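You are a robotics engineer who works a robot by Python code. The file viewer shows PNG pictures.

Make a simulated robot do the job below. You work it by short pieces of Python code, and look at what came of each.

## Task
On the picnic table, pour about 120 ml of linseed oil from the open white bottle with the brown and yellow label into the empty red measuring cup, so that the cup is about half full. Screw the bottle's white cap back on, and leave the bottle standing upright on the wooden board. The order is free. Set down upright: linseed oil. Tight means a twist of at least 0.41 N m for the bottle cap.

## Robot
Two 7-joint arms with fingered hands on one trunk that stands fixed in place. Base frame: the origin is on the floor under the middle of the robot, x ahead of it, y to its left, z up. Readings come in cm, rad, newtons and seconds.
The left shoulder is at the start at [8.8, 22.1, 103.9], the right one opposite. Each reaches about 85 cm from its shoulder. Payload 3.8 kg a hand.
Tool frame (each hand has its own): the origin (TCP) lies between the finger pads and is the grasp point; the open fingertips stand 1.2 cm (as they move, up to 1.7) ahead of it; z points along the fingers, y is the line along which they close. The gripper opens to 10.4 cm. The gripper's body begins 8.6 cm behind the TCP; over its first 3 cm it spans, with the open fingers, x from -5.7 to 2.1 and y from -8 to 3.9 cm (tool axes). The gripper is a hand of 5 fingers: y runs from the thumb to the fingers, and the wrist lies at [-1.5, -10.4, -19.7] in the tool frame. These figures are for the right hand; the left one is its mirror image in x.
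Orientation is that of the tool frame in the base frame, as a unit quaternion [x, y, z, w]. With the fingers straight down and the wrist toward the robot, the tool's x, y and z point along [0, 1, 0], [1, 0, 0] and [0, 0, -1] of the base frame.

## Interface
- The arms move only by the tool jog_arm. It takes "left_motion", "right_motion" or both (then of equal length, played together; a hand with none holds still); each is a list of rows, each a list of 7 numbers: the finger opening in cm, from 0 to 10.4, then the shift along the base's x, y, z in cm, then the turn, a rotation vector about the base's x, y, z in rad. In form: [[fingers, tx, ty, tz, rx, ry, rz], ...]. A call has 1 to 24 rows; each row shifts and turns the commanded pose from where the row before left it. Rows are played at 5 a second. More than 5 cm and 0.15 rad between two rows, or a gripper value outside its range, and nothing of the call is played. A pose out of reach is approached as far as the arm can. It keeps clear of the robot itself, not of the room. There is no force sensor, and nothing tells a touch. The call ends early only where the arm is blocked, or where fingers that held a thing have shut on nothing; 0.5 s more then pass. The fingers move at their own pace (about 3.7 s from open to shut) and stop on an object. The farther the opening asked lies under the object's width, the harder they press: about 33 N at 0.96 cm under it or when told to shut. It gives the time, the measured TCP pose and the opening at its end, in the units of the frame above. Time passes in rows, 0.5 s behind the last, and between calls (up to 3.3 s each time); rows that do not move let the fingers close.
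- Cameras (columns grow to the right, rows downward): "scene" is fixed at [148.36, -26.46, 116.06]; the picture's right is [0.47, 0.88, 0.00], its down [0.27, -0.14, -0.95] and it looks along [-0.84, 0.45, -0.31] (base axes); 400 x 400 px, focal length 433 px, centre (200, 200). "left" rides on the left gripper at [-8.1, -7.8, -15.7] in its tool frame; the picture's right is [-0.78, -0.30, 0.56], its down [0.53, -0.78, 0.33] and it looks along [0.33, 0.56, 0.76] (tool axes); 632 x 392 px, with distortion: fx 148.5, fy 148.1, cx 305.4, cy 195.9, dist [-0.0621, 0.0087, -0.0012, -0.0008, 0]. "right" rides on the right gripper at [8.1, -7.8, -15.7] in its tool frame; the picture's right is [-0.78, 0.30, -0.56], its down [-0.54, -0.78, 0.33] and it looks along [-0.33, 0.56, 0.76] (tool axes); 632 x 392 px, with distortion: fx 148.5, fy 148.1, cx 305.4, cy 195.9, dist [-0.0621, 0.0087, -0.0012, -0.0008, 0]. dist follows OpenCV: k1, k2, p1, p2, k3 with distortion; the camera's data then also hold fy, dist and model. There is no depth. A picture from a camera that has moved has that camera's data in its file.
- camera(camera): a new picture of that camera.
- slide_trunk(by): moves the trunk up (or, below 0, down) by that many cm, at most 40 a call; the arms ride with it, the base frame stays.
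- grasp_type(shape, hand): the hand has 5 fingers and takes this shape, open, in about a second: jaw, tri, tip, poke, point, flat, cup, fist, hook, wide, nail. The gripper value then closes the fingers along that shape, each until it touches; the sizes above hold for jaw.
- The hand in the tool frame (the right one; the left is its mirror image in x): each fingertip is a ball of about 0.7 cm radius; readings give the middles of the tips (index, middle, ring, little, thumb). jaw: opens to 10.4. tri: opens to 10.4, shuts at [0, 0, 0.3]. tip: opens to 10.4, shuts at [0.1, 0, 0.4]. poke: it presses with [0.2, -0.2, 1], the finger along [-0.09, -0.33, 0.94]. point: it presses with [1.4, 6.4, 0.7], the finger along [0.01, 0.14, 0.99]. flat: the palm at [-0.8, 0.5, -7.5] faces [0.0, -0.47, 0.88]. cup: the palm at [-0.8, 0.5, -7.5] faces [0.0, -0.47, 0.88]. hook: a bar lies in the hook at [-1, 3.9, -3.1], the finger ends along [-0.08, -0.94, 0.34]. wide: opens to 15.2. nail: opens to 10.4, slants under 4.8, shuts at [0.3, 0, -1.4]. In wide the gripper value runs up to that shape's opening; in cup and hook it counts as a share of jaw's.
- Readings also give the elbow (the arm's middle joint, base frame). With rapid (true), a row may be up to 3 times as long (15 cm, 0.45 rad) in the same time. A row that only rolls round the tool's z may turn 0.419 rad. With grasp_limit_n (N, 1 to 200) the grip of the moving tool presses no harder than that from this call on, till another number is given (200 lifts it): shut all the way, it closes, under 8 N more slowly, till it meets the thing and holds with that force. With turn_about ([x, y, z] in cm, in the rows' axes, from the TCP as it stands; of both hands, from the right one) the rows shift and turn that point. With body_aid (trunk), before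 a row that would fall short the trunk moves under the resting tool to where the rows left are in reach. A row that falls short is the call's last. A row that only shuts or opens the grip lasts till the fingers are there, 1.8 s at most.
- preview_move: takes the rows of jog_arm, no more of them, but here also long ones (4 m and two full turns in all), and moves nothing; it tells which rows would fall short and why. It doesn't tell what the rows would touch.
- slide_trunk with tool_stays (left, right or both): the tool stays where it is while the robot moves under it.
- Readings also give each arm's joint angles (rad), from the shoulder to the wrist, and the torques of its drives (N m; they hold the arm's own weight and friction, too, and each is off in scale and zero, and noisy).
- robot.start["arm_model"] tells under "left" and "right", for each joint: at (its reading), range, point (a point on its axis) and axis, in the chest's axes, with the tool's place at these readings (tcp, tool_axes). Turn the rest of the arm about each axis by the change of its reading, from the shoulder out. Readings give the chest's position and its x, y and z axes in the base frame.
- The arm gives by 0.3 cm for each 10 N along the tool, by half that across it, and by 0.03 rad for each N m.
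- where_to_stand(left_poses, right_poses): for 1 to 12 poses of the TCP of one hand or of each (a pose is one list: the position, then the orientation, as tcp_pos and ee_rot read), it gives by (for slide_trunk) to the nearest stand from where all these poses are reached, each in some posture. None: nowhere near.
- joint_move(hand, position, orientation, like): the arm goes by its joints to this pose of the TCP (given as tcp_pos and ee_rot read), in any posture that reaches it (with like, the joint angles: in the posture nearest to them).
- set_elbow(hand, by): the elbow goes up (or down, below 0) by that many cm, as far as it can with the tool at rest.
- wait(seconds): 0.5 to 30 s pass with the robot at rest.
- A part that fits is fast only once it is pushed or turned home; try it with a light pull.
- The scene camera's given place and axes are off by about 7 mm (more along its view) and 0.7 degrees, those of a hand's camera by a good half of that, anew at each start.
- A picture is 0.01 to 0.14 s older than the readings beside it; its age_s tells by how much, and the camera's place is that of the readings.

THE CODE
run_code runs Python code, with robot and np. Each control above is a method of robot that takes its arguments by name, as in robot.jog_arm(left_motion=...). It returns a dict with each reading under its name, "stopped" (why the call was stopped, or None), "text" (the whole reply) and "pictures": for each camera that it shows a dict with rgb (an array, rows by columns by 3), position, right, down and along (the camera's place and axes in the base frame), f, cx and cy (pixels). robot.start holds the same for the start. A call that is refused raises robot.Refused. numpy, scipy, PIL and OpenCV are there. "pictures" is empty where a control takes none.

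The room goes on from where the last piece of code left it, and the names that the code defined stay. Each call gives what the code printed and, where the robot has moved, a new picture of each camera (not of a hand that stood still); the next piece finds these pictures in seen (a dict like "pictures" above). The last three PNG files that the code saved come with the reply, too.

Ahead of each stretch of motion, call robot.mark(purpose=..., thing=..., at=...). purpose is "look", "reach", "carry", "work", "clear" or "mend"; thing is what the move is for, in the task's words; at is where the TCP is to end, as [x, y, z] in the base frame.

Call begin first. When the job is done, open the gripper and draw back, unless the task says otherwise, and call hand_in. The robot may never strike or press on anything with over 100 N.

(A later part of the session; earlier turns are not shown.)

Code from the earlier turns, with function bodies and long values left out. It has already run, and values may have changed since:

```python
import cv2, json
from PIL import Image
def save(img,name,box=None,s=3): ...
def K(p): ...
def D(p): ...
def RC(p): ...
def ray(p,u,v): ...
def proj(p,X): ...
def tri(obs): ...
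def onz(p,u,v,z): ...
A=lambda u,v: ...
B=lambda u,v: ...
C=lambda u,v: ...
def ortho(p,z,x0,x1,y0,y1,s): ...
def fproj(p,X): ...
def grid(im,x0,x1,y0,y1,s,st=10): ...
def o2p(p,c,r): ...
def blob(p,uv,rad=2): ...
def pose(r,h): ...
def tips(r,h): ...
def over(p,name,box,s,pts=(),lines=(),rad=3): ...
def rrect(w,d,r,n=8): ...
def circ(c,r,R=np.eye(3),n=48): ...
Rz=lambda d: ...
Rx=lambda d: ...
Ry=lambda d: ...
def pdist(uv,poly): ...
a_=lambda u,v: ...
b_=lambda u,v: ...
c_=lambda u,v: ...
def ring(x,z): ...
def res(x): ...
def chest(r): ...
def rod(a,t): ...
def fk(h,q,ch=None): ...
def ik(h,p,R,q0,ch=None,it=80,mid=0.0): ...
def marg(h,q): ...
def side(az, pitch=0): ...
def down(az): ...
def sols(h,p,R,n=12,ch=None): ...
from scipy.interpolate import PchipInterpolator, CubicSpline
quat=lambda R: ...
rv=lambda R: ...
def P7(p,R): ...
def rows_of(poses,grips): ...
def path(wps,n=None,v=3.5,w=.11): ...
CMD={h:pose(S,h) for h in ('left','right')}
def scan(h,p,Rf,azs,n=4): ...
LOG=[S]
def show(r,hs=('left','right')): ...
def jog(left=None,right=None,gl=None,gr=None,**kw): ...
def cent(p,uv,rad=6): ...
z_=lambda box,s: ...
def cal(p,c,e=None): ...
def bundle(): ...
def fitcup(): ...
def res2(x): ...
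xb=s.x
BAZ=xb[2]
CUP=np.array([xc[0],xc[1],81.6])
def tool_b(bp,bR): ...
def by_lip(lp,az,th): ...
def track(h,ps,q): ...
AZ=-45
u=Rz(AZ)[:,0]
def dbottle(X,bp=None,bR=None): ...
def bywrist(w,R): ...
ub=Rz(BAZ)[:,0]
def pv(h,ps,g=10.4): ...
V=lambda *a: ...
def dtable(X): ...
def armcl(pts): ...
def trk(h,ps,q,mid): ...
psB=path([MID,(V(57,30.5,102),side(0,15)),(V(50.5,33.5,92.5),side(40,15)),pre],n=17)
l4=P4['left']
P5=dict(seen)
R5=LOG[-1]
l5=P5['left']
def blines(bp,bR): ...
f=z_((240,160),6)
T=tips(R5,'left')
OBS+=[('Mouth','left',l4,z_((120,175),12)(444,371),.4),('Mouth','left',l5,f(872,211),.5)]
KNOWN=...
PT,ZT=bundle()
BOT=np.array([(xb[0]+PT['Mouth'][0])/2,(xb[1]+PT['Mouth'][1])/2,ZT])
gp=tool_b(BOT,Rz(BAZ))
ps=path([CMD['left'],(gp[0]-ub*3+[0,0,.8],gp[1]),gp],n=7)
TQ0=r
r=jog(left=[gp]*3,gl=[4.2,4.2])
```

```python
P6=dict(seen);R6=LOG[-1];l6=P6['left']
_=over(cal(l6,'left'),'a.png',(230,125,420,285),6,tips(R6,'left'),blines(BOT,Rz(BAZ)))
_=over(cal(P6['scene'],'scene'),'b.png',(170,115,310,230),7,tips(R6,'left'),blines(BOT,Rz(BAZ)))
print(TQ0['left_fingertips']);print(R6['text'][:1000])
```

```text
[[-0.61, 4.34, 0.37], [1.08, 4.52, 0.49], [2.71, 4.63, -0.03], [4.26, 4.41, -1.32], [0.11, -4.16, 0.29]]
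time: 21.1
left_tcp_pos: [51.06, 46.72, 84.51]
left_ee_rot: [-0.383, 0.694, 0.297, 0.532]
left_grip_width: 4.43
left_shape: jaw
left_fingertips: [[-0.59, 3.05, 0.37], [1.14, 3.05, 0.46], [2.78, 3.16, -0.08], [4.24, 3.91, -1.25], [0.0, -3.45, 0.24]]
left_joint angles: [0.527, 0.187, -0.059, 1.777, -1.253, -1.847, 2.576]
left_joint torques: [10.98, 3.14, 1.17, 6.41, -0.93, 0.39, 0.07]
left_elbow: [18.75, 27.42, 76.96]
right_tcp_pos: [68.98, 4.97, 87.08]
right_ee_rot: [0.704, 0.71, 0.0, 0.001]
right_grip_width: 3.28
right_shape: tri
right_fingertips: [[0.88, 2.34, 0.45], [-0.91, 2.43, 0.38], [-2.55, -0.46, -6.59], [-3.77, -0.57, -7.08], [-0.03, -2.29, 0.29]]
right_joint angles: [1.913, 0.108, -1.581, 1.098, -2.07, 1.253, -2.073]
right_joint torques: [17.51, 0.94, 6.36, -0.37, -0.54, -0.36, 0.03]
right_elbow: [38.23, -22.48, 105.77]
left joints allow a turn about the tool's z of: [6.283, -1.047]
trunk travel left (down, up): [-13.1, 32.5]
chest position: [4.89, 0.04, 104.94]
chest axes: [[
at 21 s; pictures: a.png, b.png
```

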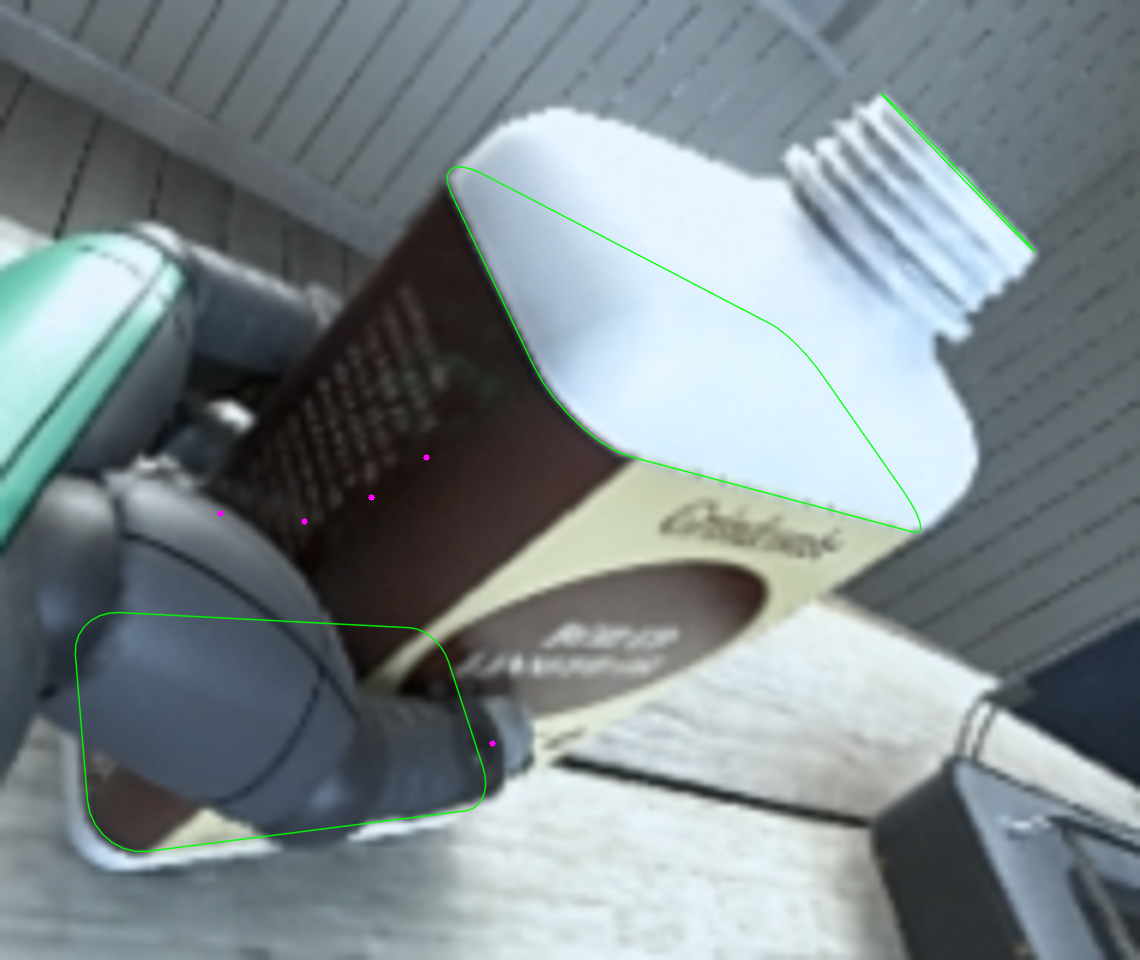

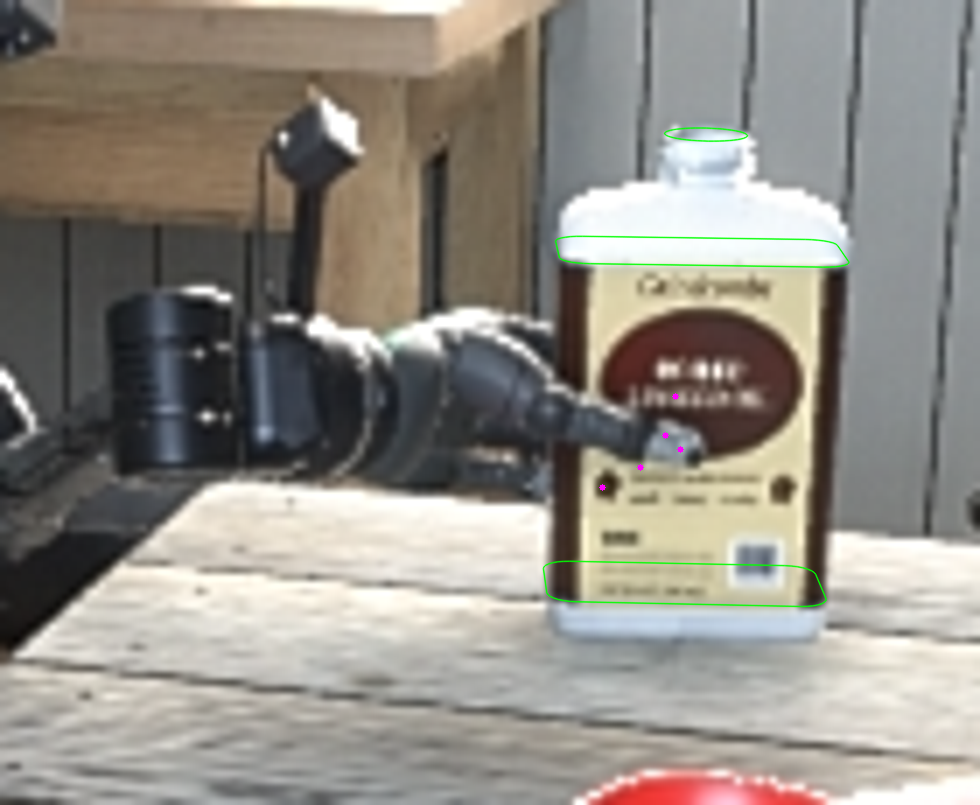

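```python
p,R=pose(R6,'left');G_R=Rz(BAZ).T@R;G_p=Rz(BAZ).T@(p-BOT);print(G_p)
robot.mark(purpose='carry',thing='linseed oil bottle',at=[72,35,89])
up=(gp[0]+[.5,0,5],gp[1])
r=jog(left=[gp,gp]+path([gp,up],n=5),gl=2.8);show(r,['left']);print(r['left_fingertips'])
J=fk('left',r['left_joint angles'])[3];print(J[2]/100)
```

```text
[-0.89 -0.05  8.51]
t 23.5 stopped None chest [4.98, 0.12, 104.94]
left [51.54 46.74 89.53] err [0.02 0.   0.03] [-0.02  0.15 -0.23] grip 4.12 
  q [0.616, 0.208, -0.068, 1.826, -1.264, -1.887, 2.44] 
  tq [14.94, 5.08, 0.99, 8.14, -2.3, 1.37, 0.26] elbow [20.85, 27.84, 78.05]
[[-0.48, 2.97, 0.41], [1.14, 3.05, 0.46], [2.78, 3.16, -0.08], [4.11, 3.76, -1.19], [0.12, -3.33, 0.27]]
[ 0.43  0.23  0.01  0.3  -0.18  0.12  0.04]
at 24 s; pictures: scene, left
```

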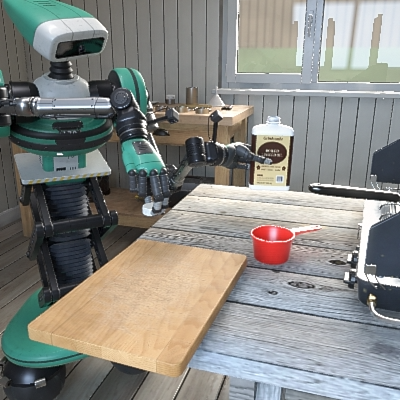

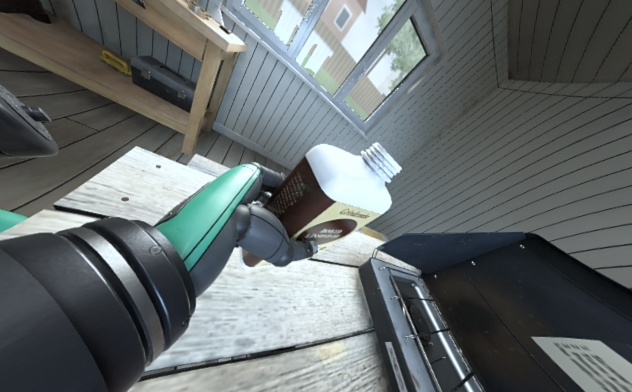

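```python
P7_=dict(seen);R7=LOG[-1];l7=P7_['left']
def bpose(r):
    p,R=pose(r,'left') if isinstance(r,dict) else r;bR=R@G_R.T;return p-bR@G_p,bR
_=over(cal(l7,'left'),'a.png',(230,125,420,285),6,tips(R7,'left'),blines(*bpose(R7)))
_=over(cal(P7_['scene'],'scene'),'b.png',(220,100,320,205),8,tips(R7,'left'),blines(*bpose(R7)))
d=.15;X,Y,Z=np.meshgrid(np.arange(-5.7,5.7,d)+d/2,np.arange(-2.85,2.85,d)+d/2,np.arange(.15,20.4,d)+d/2,indexing='ij')
hw=np.interp(Z,[0,17,17.7,18.4,18.6,21],[5.55,5.55,4.8,2,1.4,1.4]);hd=np.interp(Z,[0,17,17.7,18.4,18.6,21],[2.68,2.68,2.3,1.6,1.4,1.4]);cr=np.interp(Z,[0,17.7,18.6],[1,1,1.4])
ins=np.hypot(np.maximum(abs(X)-hw+cr,0),np.maximum(abs(Y)-hd+cr,0))<cr;VX,VZ=X[ins],Z[ins];print(ins.sum()*d**3)
def vmax(th,h=0): t=np.radians(th);return ((-(VX-1.4)*np.sin(t)+(VZ-20.43)*np.cos(t))<h).sum()*d**3
print([(t,round(vmax(t))) for t in range(40,100,4)])
# outer surface points for clearance
SP=np.vstack([np.c_[rrect(2*a,2*b,c,4),np.full(17,z)] for z,a,b,c in [(z,5.68,2.8,1.15) for z in np.arange(0,17.3,.43)]+[(17.8,5,2.4,1.1),(18.6,1.9,1.9,1.89),(20.43,1.7,1.7,1.69)]]+[np.c_[np.full(41,5.68),np.full(41,y),np.arange(0,17.3,.43)] for y in (-.8,0,.8)])
CP=np.vstack([circ(CUP,4.5,n=60)]+[np.linspace(CUP+[.5+dx,4.4,0],[82.5+dx,38.5,81.6],15) for dx in(-.9,0,.9)])
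from scipy.spatial.distance import cdist
def clr(tp):
    bp,bR=bpose(tp);X=bp+SP@bR.T;return round(cdist(X,CP).min(),1),round(X[:,2].min()-76,1)
for th in (50,55,60,65,70,75,80,85,90):
    print(th,[(hz,clr(by_lip(CUP-1.3*u+[0,0,hz],AZ,th))) for hz in (5.5,6.5,7.5,9,11,13)])
```

```text
1062.1259999999997
[(40, 1022), (44, 1008), (48, 990), (52, 970), (56, 945), (60, 914), (64, 874), (68, 821), (72, 746), (76, 664), (80, 582), (84, 504), (88, 427), (92, 350), (96, 273)]
50 [(5.5, (np.float64(0.3), np.float64(-5.2))), (6.5, (np.float64(0.2), np.float64(-4.2))), (7.5, (np.float64(0.2), np.float64(-3.2))), (9, (np.float64(0.7), np.float64(-1.7))), (11, (np.float64(2.2), np.float64(0.3))), (13, (np.float64(3.7), np.float64(2.3)))]
55 [(5.5, (np.float64(0.2), np.float64(-4.0))), (6.5, (np.float64(0.2), np.float64(-3.0))), (7.5, (np.float64(0.2), np.float64(-2.0))), (9, (np.float64(1.4), np.float64(-0.5))), (11, (np.float64(3.0), np.float64(1.5))), (13, (np.float64(4.6), np.float64(3.5)))]
60 [(5.5, (np.float64(0.2), np.float64(-2.7))), (6.5, (np.float64(0.2), np.float64(-1.7))), (7.5, (np.float64(0.7), np.float64(-0.7))), (9, (np.float64(2.0), np.float64(0.8))), (11, (np.float64(3.7), np.float64(2.8))), (13, (np.float64(5.5), np.float64(4.8)))]
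65 [(5.5, (np.float64(0.2), np.float64(-1.3))), (6.5, (np.float64(0.4), np.float64(-0.3))), (7.5, (np.float64(1.3), np.float64(0.7))), (9, (np.float64(2.6), np.float64(2.2))), (11, (np.float64(4.4), np.float64(4.2))), (13, (np.float64(6.3), np.float64(6.2)))]
70 [(5.5, (np.float64(0.1), np.float64(0.2))), (6.5, (np.float64(0.8), np.float64(1.2))), (7.5, (np.float64(1.8), np.float64(2.2))), (9, (np.float64(3.2), np.float64(3.7))), (11, (np.float64(5.1), np.float64(5.7))), (13, (np.float64(6.9), np.float64(7.7)))]
75 [(5.5, (np.float64(0.3), np.float64(1.8))), (6.5, (np.float64(1.3), np.float64(2.8))), (7.5, (np.float64(2.2), np.float64(3.8))), (9, (np.float64(3.7), np.float64(5.3))), (11, (np.float64(5.6), np.float64(7.3))), (13, (np.float64(7.6), np.float64(9.3)))]
80 [(5.5, (np.float64(0.7), np.float64(3.4))), (6.5, (np.float64(1.7), np.float64(4.4))), (7.5, (np.float64(2.7), np.float64(5.4))), (9, (np.float64(4.1), np.float64(6.9))), (11, (np.float64(6.1), np.float64(8.9))), (13, (np.float64(8.1), np.float64(10.9)))]
85 [(5.5, (np.float64(1.0), np.float64(5.2))), (6.5, (np.float64(2.0), np.float64(6.2))), (7.5, (np.float64(3.0), np.float64(7.2))), (9, (np.float64(4.5), np.float64(8.7))), (11, (np.float64(6.5), np.float64(10.7))), (13, (np.float64(8.5), np.float64(12.7)))]
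90 [(5.5, (np.float64(1.3), np.float64(6.9))), (6.5, (np.float64(2.3), np.float64(7.9))), (7.5, (np.float64(3.3), np.float64(8.9))), (9, (np.float64(4.8), np.float64(10.4))), (11, (np.float64(6.8), np.float64(12.4))), (13, (np.float64(8.8), np.float64(14.4)))]
at 24 s; pictures: a.png, b.png
```

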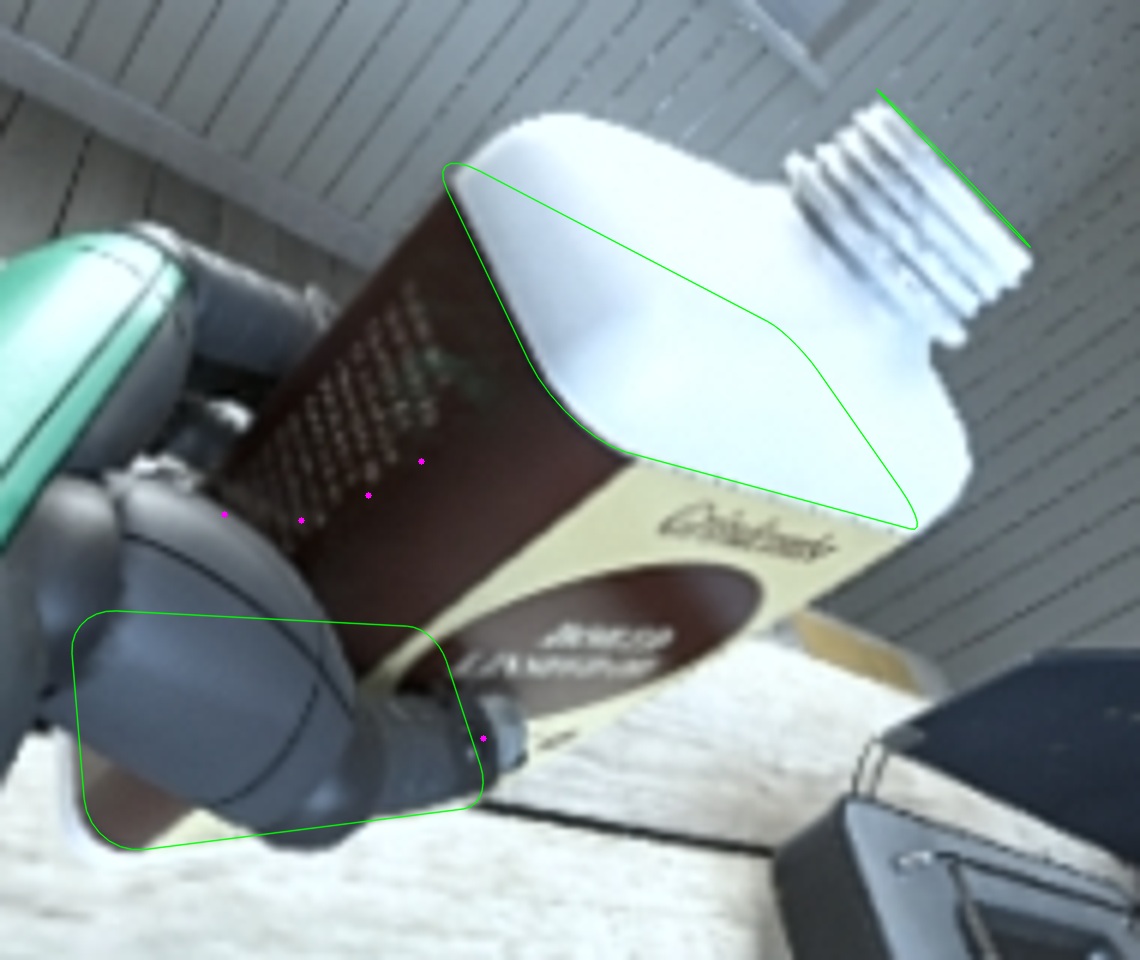

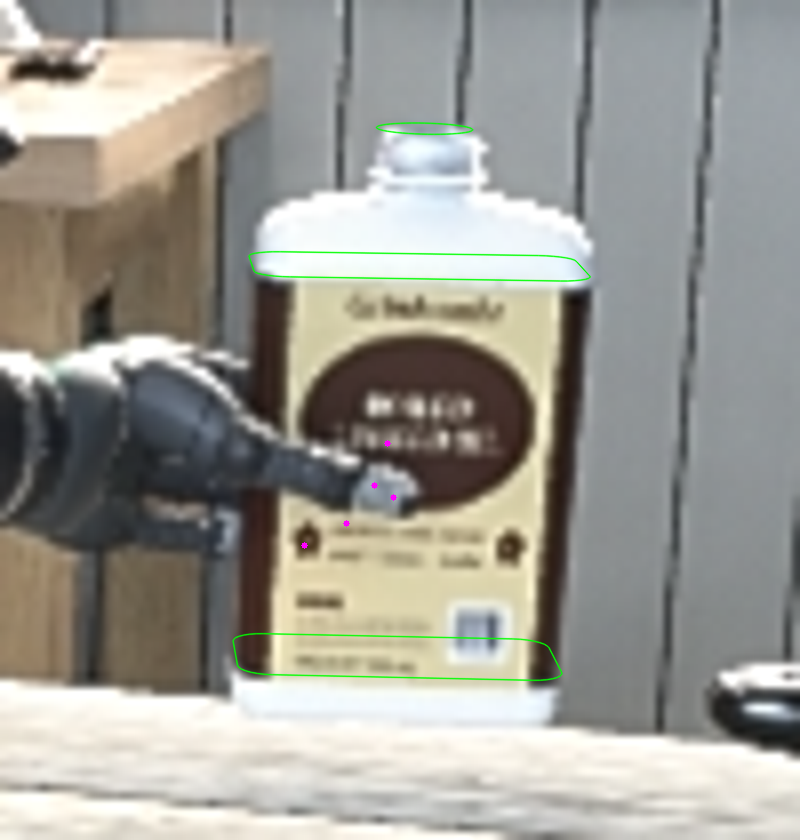

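```python
G_p=G_p+[0,0,.15]
def ease(n,a=.25):
    u_=(np.arange(n)+.5)/n;sp=np.minimum(1,np.minimum(u_,1-u_)/a+.08);s=np.r_[0,np.cumsum(sp)];return s/s[-1]
def keypath(ks,n,ts=None,a=.25): # keys: tcp x,y,z,az,th
    ks=np.array(ks,float);ts=np.linspace(0,1,len(ks)) if ts is None else ts
    return [(k[:3],Rz(k[3])@Ry(k[4])@G_R) for k in PchipInterpolator(ts,ks)(ease(n,a))]
T50=by_lip(CUP-1.3*u+[0,0,13],AZ,50)
ps=keypath([[*CMD['left'][0],BAZ,0],[60,43.5,90.5,15,5],[67.5,39,90.3,-25,24],[*T50[0],AZ,50]],24)
o=trk('left',ps,R7['left_joint angles'],0)
for a,(q,e,pts) in list(zip(ps,o))[::3]: print(a[0],q,round(e,2),pts[3],np.round(armcl(pts),1),np.array(clr(a)))
t=pv('left',ps,2.8);print(t)
o2=trk('left',[by_lip(CUP-1.3*u+[0,0,7],AZ,th) for th in range(55,95,5)],o[-1][0],0);print(o2[-1][:2],o2[-3][:2])
if 'every' in t:
    r=jog(left=ps);show(r,['left'])
```

```text
[51.52 46.74 89.5 ] [ 0.62  0.21 -0.07  1.82 -1.26 -1.88  2.45] 0.0 [21.03 27.92 77.92] [10.5  8.1] [27.4  4.8]
[52.91 46.31 89.75] [ 0.58  0.23 -0.07  1.88 -1.19 -1.8   2.42] 0.0 [20.14 28.37 77.62] [10.8  8.3] [25.4  5.1]
[56.31 45.1  90.25] [ 0.52  0.27 -0.04  2.   -0.97 -1.6   2.31] 0.0 [18.26 29.79 77.25] [11.1  8.8] [20.6  5.4]
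[60.2 43.4 90.5] [ 0.47  0.35  0.04  2.07 -0.61 -1.38  2.13] 0.0 [16.94 32.12 77.59] [10.4  8.7] [15.9  5.3]
[63.95 41.31 90.44] [ 0.51  0.47  0.11  2.02 -0.14 -1.26  1.84] 0.0 [17.64 35.68 79.5 ] [8.1 7.7] [12.8  4.6]
[67.34 39.11 90.31] [ 0.68  0.6   0.05  1.86  0.25 -1.26  1.52] 0.0 [20.8  38.78 83.04] [7.6 7.6] [9.7 3.8]
[70.19 37.12 89.87] [ 0.9   0.64 -0.1   1.65  0.42 -1.32  1.27] 0.0 [24.9  39.35 86.59] [10.6 10.6] [7. 3.]
[72.25 35.53 89.18] [ 1.1   0.61 -0.25  1.46  0.45 -1.39  1.09] 0.0 [28.45 38.29 89.5 ] [13.5 13.5] [4.7 2.4]
[72.98 34.92 88.86] [ 1.17  0.59 -0.31  1.38  0.44 -1.42  1.03] 0.0 [29.82 37.52 90.64] [14.6 14.6] [3.7 2.3]
every row is in reach
(array([ 1.63,  0.37, -0.71,  0.83,  0.17, -1.73,  0.73]), np.float64(0.0016473743422306757)) (array([ 1.48,  0.47, -0.6 ,  1.05,  0.24, -1.68,  0.83]), np.float64(0.0005947157041720805))
t 28.6 stopped None chest [5.01, 0.1, 104.96]
left [73.06 34.9  88.86] err [ 0.08 -0.02 -0.  ] [ 0.1  -0.04 -0.13] grip 3.99 
  q [1.168, 0.585, -0.302, 1.389, 0.429, -1.428, 1.03] 
  tq [21.51, 4.95, 6.25, 7.78, -0.46, 1.67, 0.21] elbow [29.68, 37.45, 90.43]
at 29 s; pictures: scene, left
```

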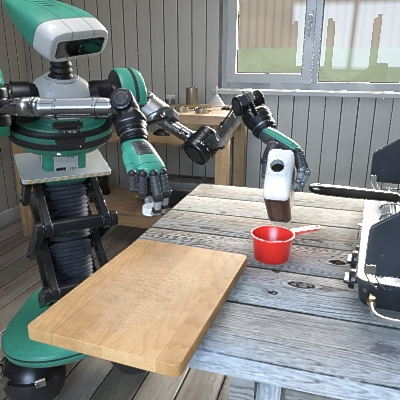

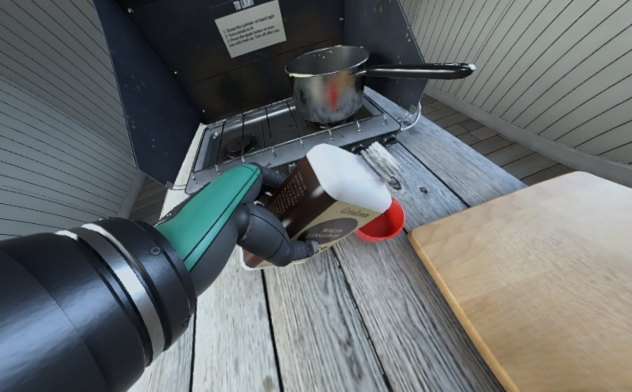

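```python
P8=dict(seen);R8=LOG[-1]
def cam(c):
    r=robot.camera(camera=c);return r['pictures'][c]
r=robot.camera(camera='right');print(r.keys(),r['text'][:200]);P8['right']=r['pictures']['right']
L=blines(*bpose(R8))+[np.array([CUP,CUP+[0,0,13]])]
_=over(cal(P8['left'],'left'),'a.png',(230,125,420,285),6,tips(R8,'left'),L)
_=over(cal(P8['scene'],'scene'),'b.png',(230,130,330,275),7,(),L)
_=over(cal(P8['right'],'right'),'c.png',(0,0,300,200),4,(),L)
```

```text
dict_keys(['stopped', 'text', 'taken', 'pictures']) taken
at 29 s; pictures: a.png, b.png, c.png
```

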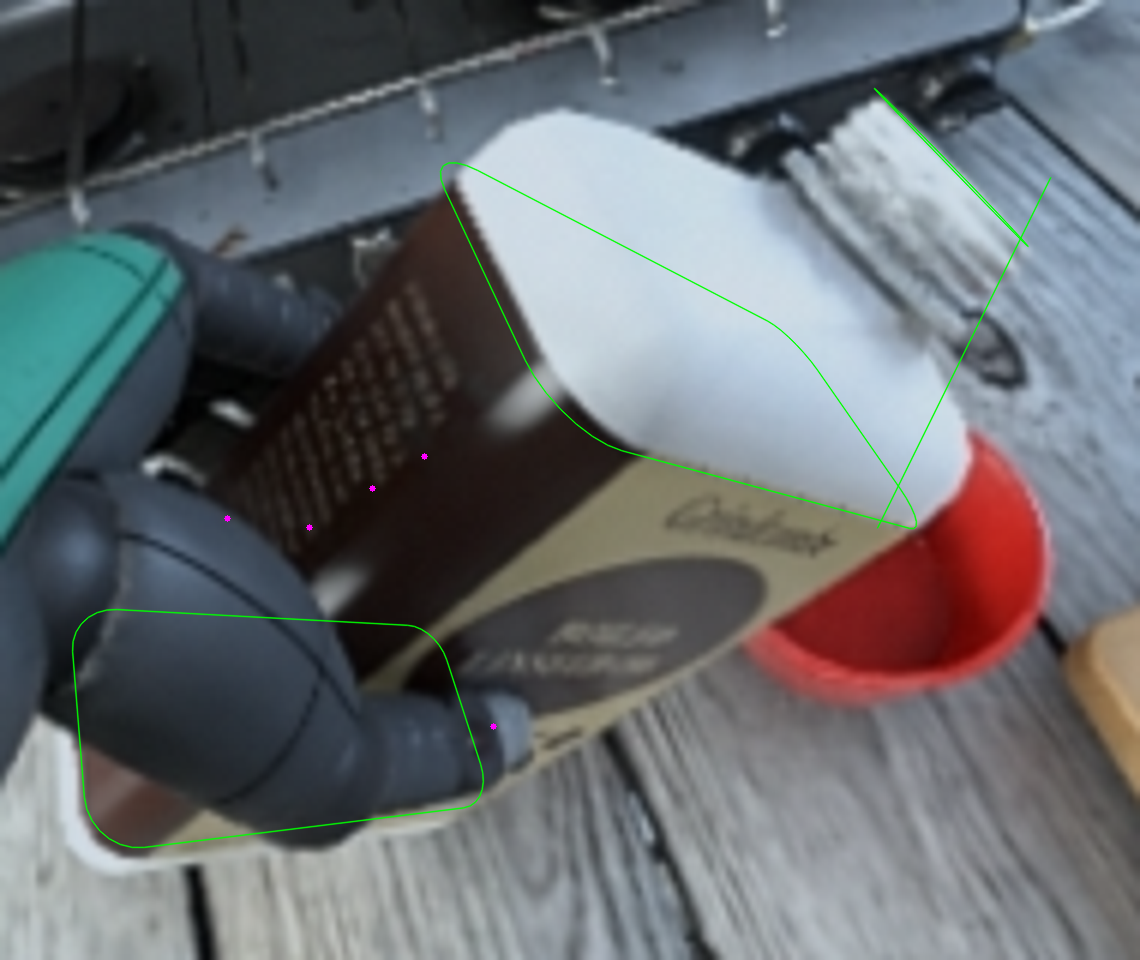

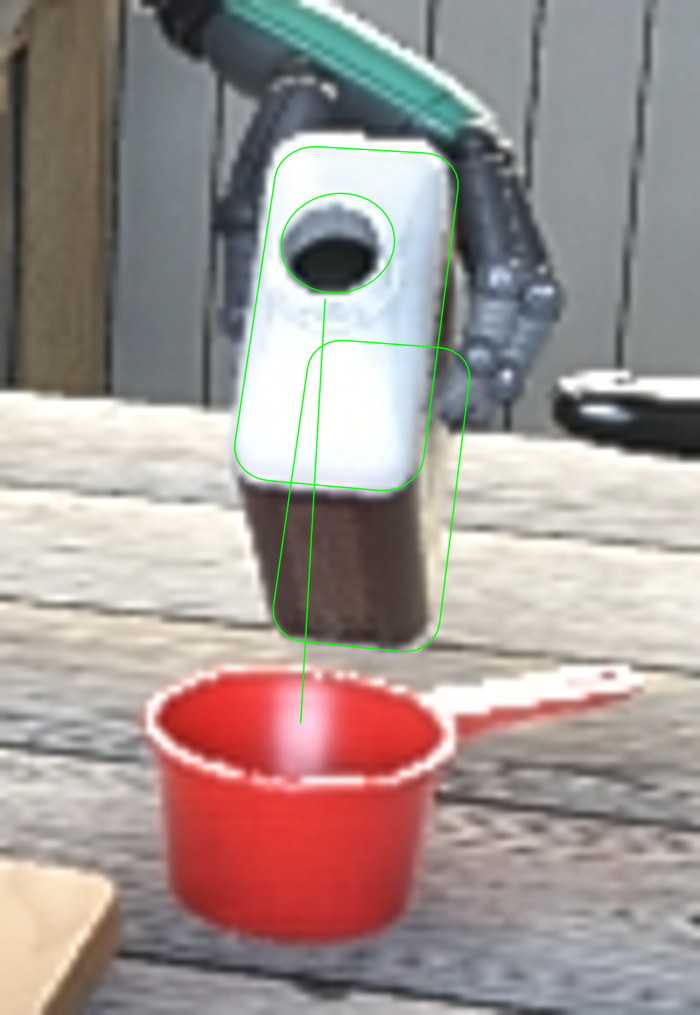

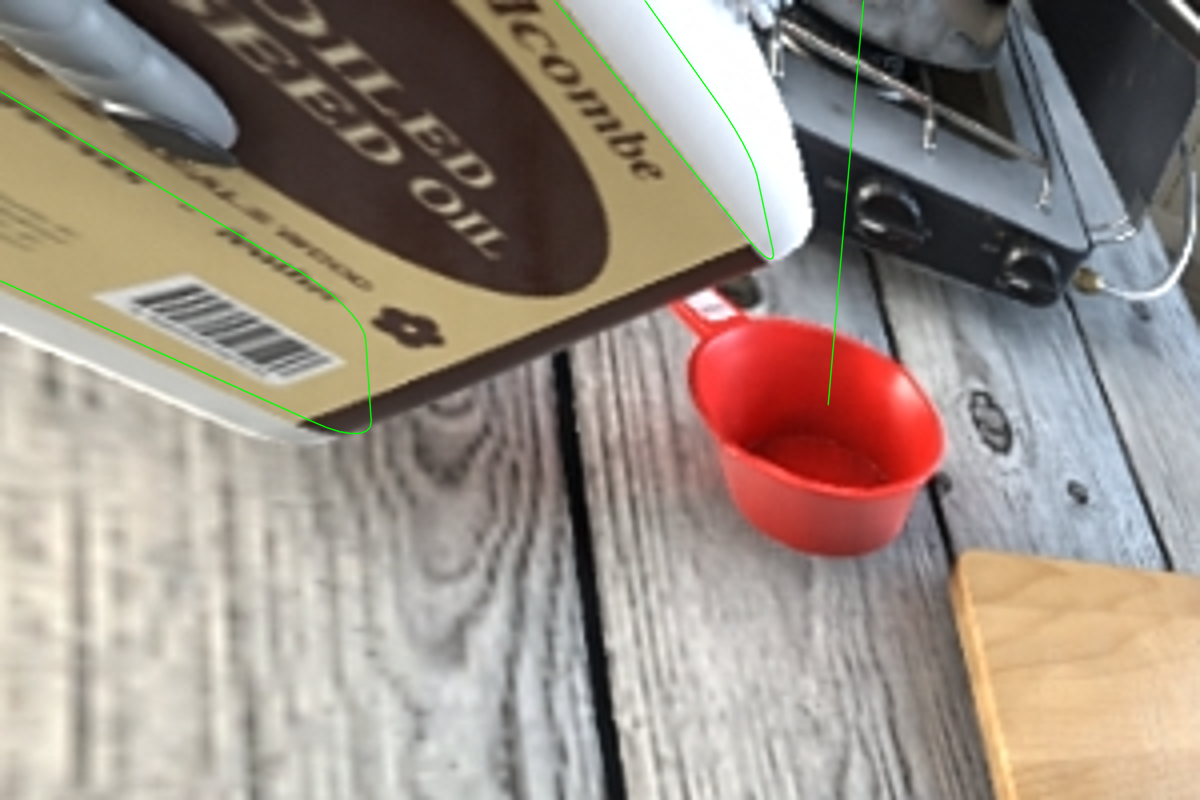

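```python
HZ=lambda th:float(np.interp(th,[50,55,60,65,70,75,80,85,95],[13,11.3,9.8,8.4,7.4,6.8,6.4,6.1,5.8]))
lipat=lambda th:CUP-1.15*u+[0,0,HZ(th)]
pour=lambda th:by_lip(lipat(th),AZ,th)
TH=50
def tilt(to,n):
    global TH
    r=jog(left=[pour(t) for t in np.linspace(TH,to,n+1)]);TH=to;return r
def samp(p,c,X):
    uv=fproj(cal(p,c),X).astype(np.float32);return cv2.remap(np.asarray(p['rgb']).astype(np.float32),uv[:,:1],uv[:,1:],cv2.INTER_LINEAR)[:,0]
vlat=Rz(-38)[:,1]
BP=np.array([[CUP[0]+a*np.cos(t),CUP[1]+a*np.sin(t),76.3] for a in (2.3,2.9) for t in np.radians(np.arange(0,50,8))])
def sig():
    s_,r_=cam('scene'),cam('right')
    c=samp(s_,'scene',[lipat(TH)+vlat*a-[0,0,d] for d in (1,1.5,2,2.5) for a in np.arange(-1.4,1.41,.1)]).reshape(4,-1,3)
    st=np.median((c[...,0]-c[...,2]).max(1));dk=np.median(np.ptp(c[...,2],axis=1))
    b=samp(r_,'right',BP).mean(0);FR.append((LOG[-1]['time'],TH,s_,r_));return st,dk,b
FR=[]
robot.mark(purpose='work',thing='pour linseed oil into the red measuring cup',at=list(map(float,pour(78)[0])))
st0,dk0,b0=sig();print(st0,dk0,b0)
for to,n in [(61,7),(64,3),(66,3),(68,3)]+[(69.5+1.5*i,3) for i in range(9)]:
    r=tilt(to,n);st,dk,b=sig();print(r['time'],to,round(st,1),round(dk,1),b,r['left_joint torques'])
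    if r['stopped'] or st>st0+18 or dk>dk0+45 or abs(b[1]/b[0]-b0[1]/b0[0])>.06: break
im=[over(FR[-1][2],None,(235,160,315,270),8),over(FR[-1][3],None,(150,40,250,150),8)];Image.fromarray(np.hstack(im)).save('a.png')
```

```text
-0.84716797 2.4326172 [152.26  18.96  13.76]
30.5 61 -2.6 2.8 [143.76  17.71  13.37] [22.18, 4.0, 5.69, 7.1, -0.72, 1.32, 0.14]
31.7 64 -3.3 1.8 [149.16  19.42  14.55] [21.9, 4.78, 6.18, 7.55, -0.82, 1.31, 0.21]
33.1 66 -3.2 1.8 [121.46  13.88   9.92] [21.99, 3.75, 6.02, 7.29, -0.8, 1.34, 0.19]
34.4 68 -2.3 2.1 [143.63  18.68  14.  ] [22.85, 3.47, 5.51, 7.18, -0.92, 1.17, 0.18]
35.8 69.5 -1.7 2.9 [136.19  16.67  12.35] [22.12, 4.18, 5.9, 7.38, -0.93, 1.1, 0.21]
37.1 71.0 28.8 89.8 [143.51  18.63  13.94] [23.14, 3.06, 5.42, 6.87, -1.0, 1.18, 0.12]
at 37 s; pictures: scene, left, a.png
```

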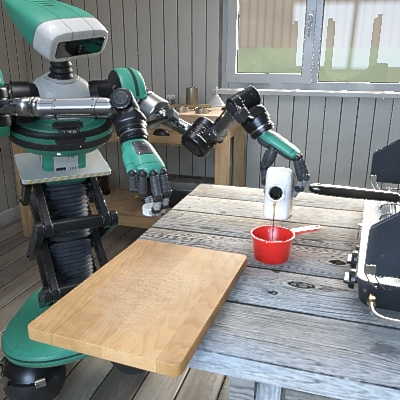

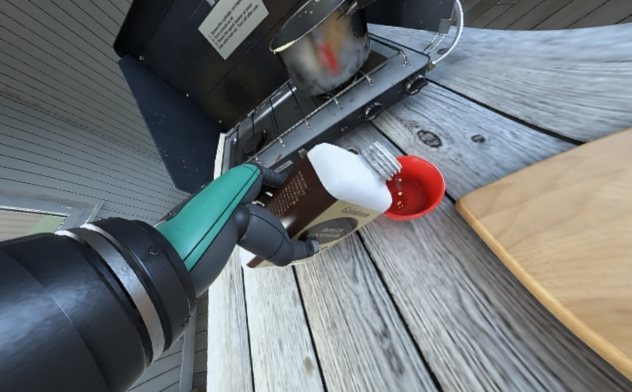

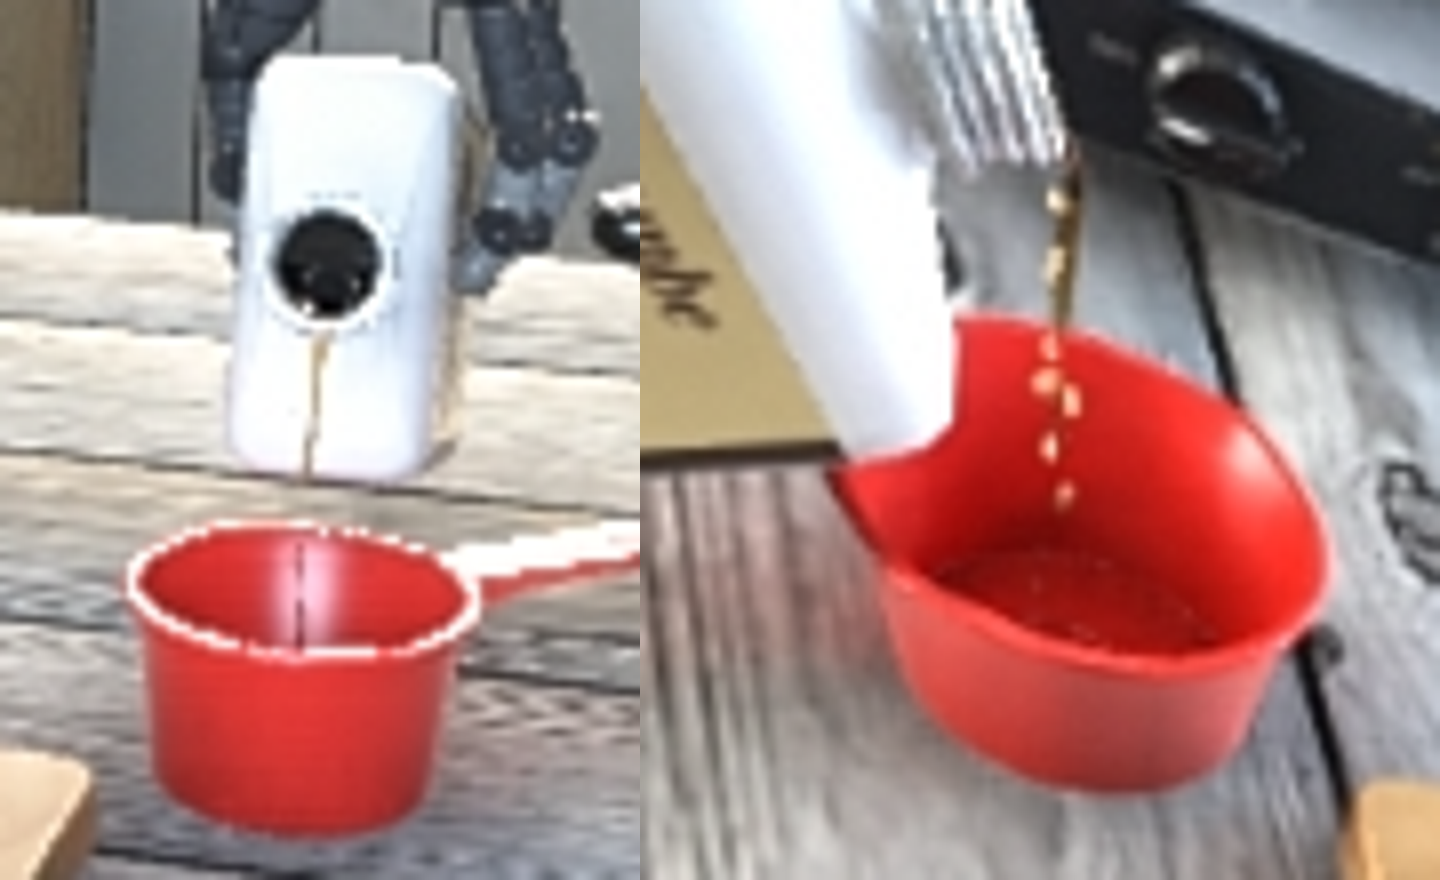

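```python
def grab():
    FR.append((LOG[-1]['time'],TH,cam('scene'),cam('right')))
def hold(s):
    r=robot.wait(seconds=s);LOG.append(r);return r
grab();n0=len(FR)-1
r=tilt(74,6);grab()
for i in range(2): hold(1.5);grab()
print([(f[0],f[1]) for f in FR[n0:]])
def sheet(fs,name):
    a=[over(f[3],None,(168,55,243,145),5) for f in fs];b=[over(f[2],None,(243,185,303,250),6.25) for f in fs]
    Image.fromarray(np.vstack([np.hstack(a),np.hstack(b)])).save(name)
sheet(FR[n0:],'a.png')
```

```text
[(37.1, 71.0), (42.5, 74), (44.2, 74), (46.0, 74)]
at 46 s; pictures: scene, a.png
```

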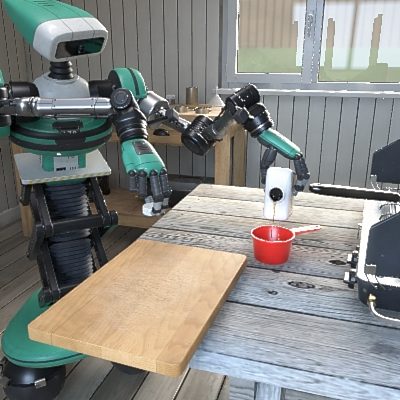

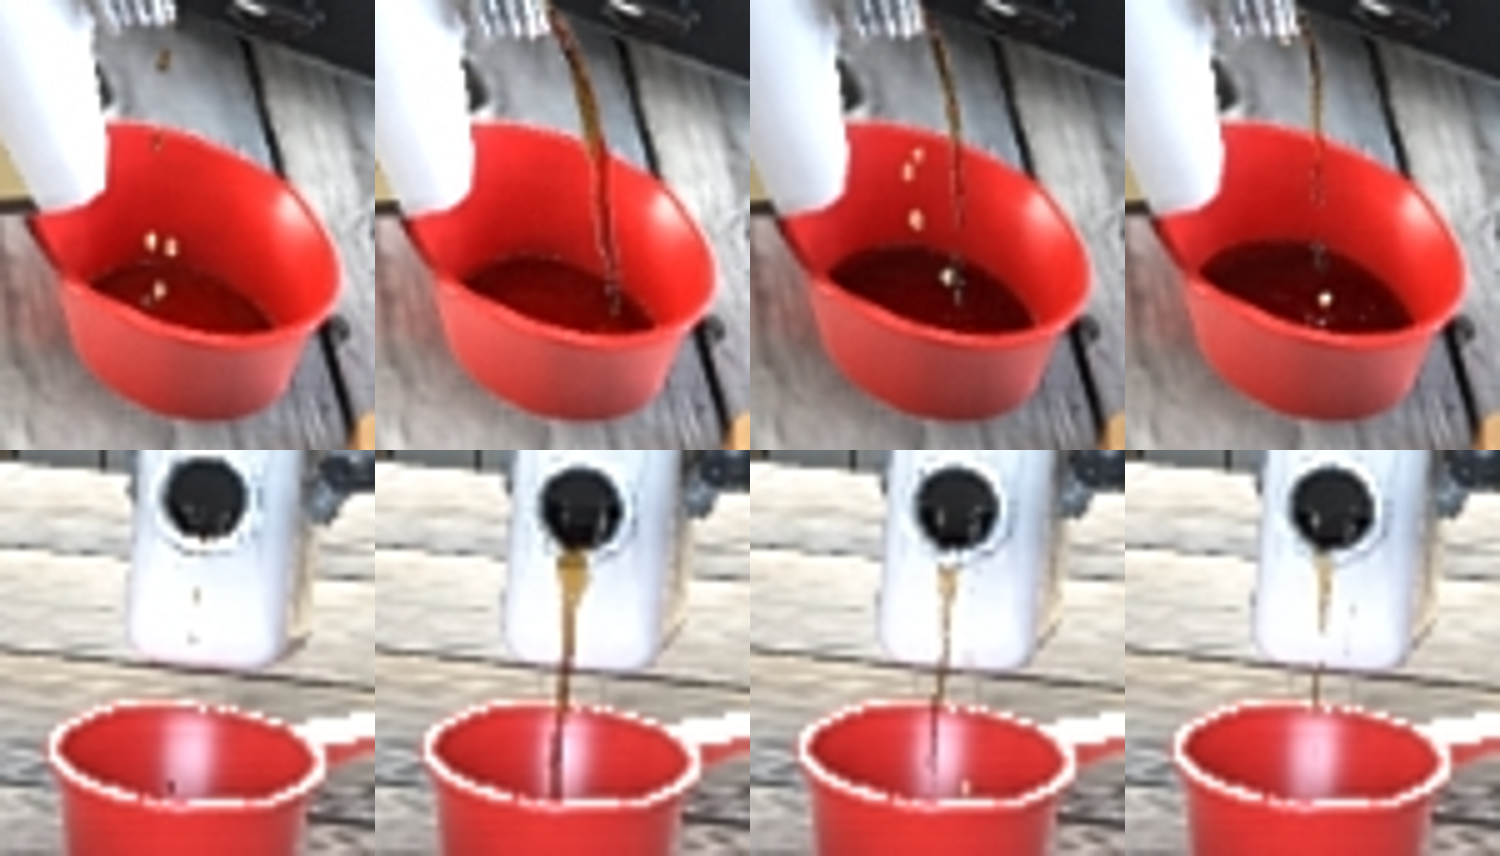

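```python
ZB=76.25
rad=lambda z:3.6+(z-ZB)*.093
def vol(z): h=z-ZB;a,b=3.6,rad(z);return np.pi*h*(a*a+a*b+b*b)/3
def level(p,c='right',ref=None,angs=range(0,70,6),z0=76.1):
    ref=FR[4][3] if ref is None else ref
    zs=np.arange(z0,81,.04);o=[]
    for a in np.radians(list(angs)):
        X=np.c_[CUP[0]+rad(zs)*np.cos(a),CUP[1]+rad(zs)*np.sin(a),zs]
        v=samp(p,c,X)[:,0]/samp(ref,c,X)[:,0];g=np.convolve(v,np.r_[np.ones(6),-np.ones(6)],'valid');o.append(zs[g.argmax()]+.04*5.5)
    return float(np.median(o)),float(np.std(o))
for f in FR[n0:]: z,sd=level(f[3]);print(f[0],f[1],round(z,2),round(sd,2),round(vol(z)))
grab();n1=len(FR)-1;z,sd=level(FR[-1][3]);print('now',z,sd,vol(z))
for to,n in [(75.4,6),(76.2,6)]:
    if vol(z)>92: break
    r=tilt(to,n);grab();z,sd=level(FR[-1][3]);print(r['time'],TH,round(z,2),round(sd,2),round(vol(z)))
sheet(FR[n1:],'a.png')
_=over(cal(FR[-1][3],'right'),'b.png',(160,65,250,150),10,(),[circ([*CUP[:2],zz],rad(zz)) for zz in (z,79.0)])
```

```text
37.1 71.0 76.48 0.27 9
42.5 74 76.8 0.08 23
44.2 74 77.32 0.24 45
46.0 74 77.54 0.07 54
now 77.78000000000023 0.0414996653266356 64.78862235082029
51.4 75.4 77.9 0.45 70
53.0 76.2 78.26 0.17 86
at 53 s; pictures: scene, left, a.png, b.png
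```

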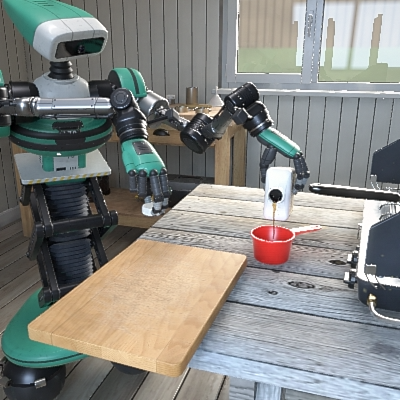

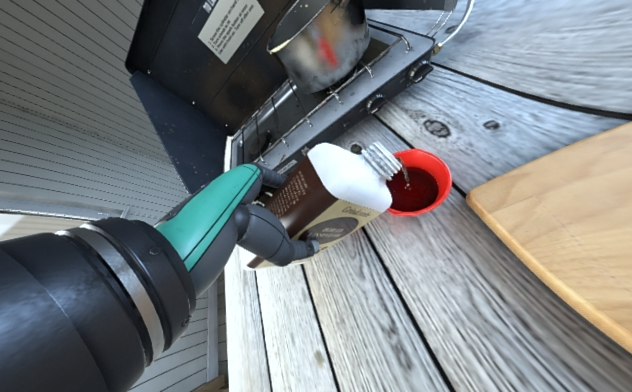

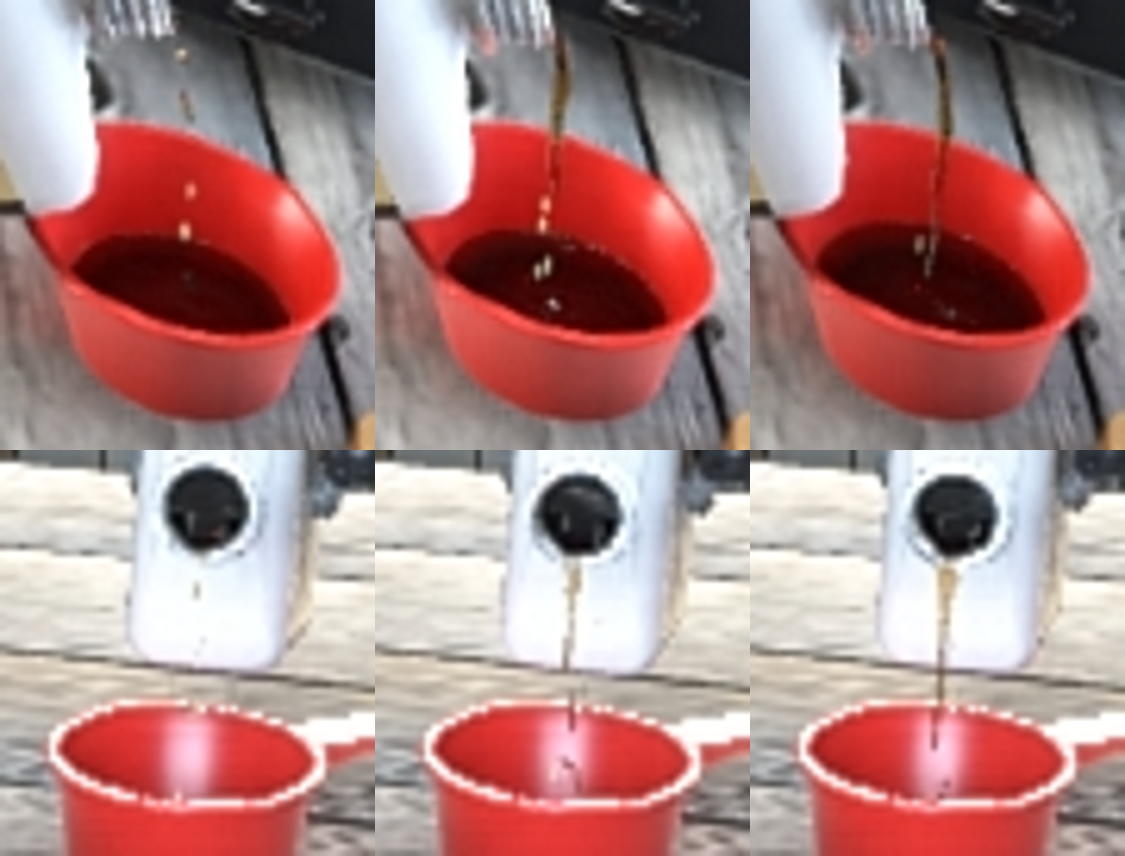

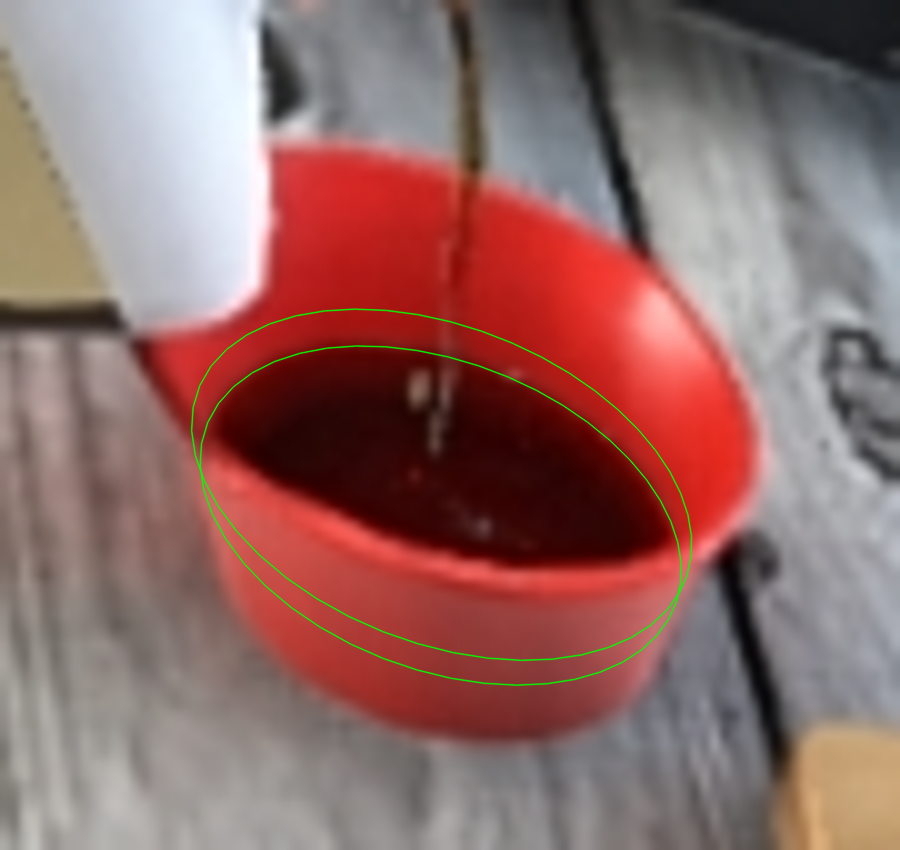

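```python
grab();n2=len(FR)-1;z,sd=level(FR[-1][3],z0=77.5);print('now',z,sd,vol(z))
if vol(z)<115:
    r=tilt(76.2+min(1.1,(122-vol(z))/20),3)
    for i in range(8):
        p=cam('right');z,sd=level(p,z0=77.5);print(LOG[-1]['time'],TH,round(z,2),round(sd,2),round(vol(z)))
        if vol(z)>=117: break
        hold(.5)
r=tilt(69,4);hold(1.0);grab();z,sd=level(FR[-1][3],z0=77.5);print('end',z,sd,vol(z))
L=[circ([*CUP[:2],z],rad(z))]
_=over(cal(FR[-1][3],'right'),'b.png',(160,55,250,150),10,(),L)
_=over(cal(FR[-1][2],'scene'),'a.png',(243,205,305,272),14,(),L)
```

```text
now 78.80000000000017 0.06209312003400023 110.81289848396698
57.7 76.75935507580165 78.78 0.15 110
58.4 76.75935507580165 78.88 0.04 115
59.0 76.75935507580165 79.04 0.36 122
end 79.20000000000023 0.02560381915956603 129.49522539594778
at 61 s; pictures: scene, left, b.png, a.png
```

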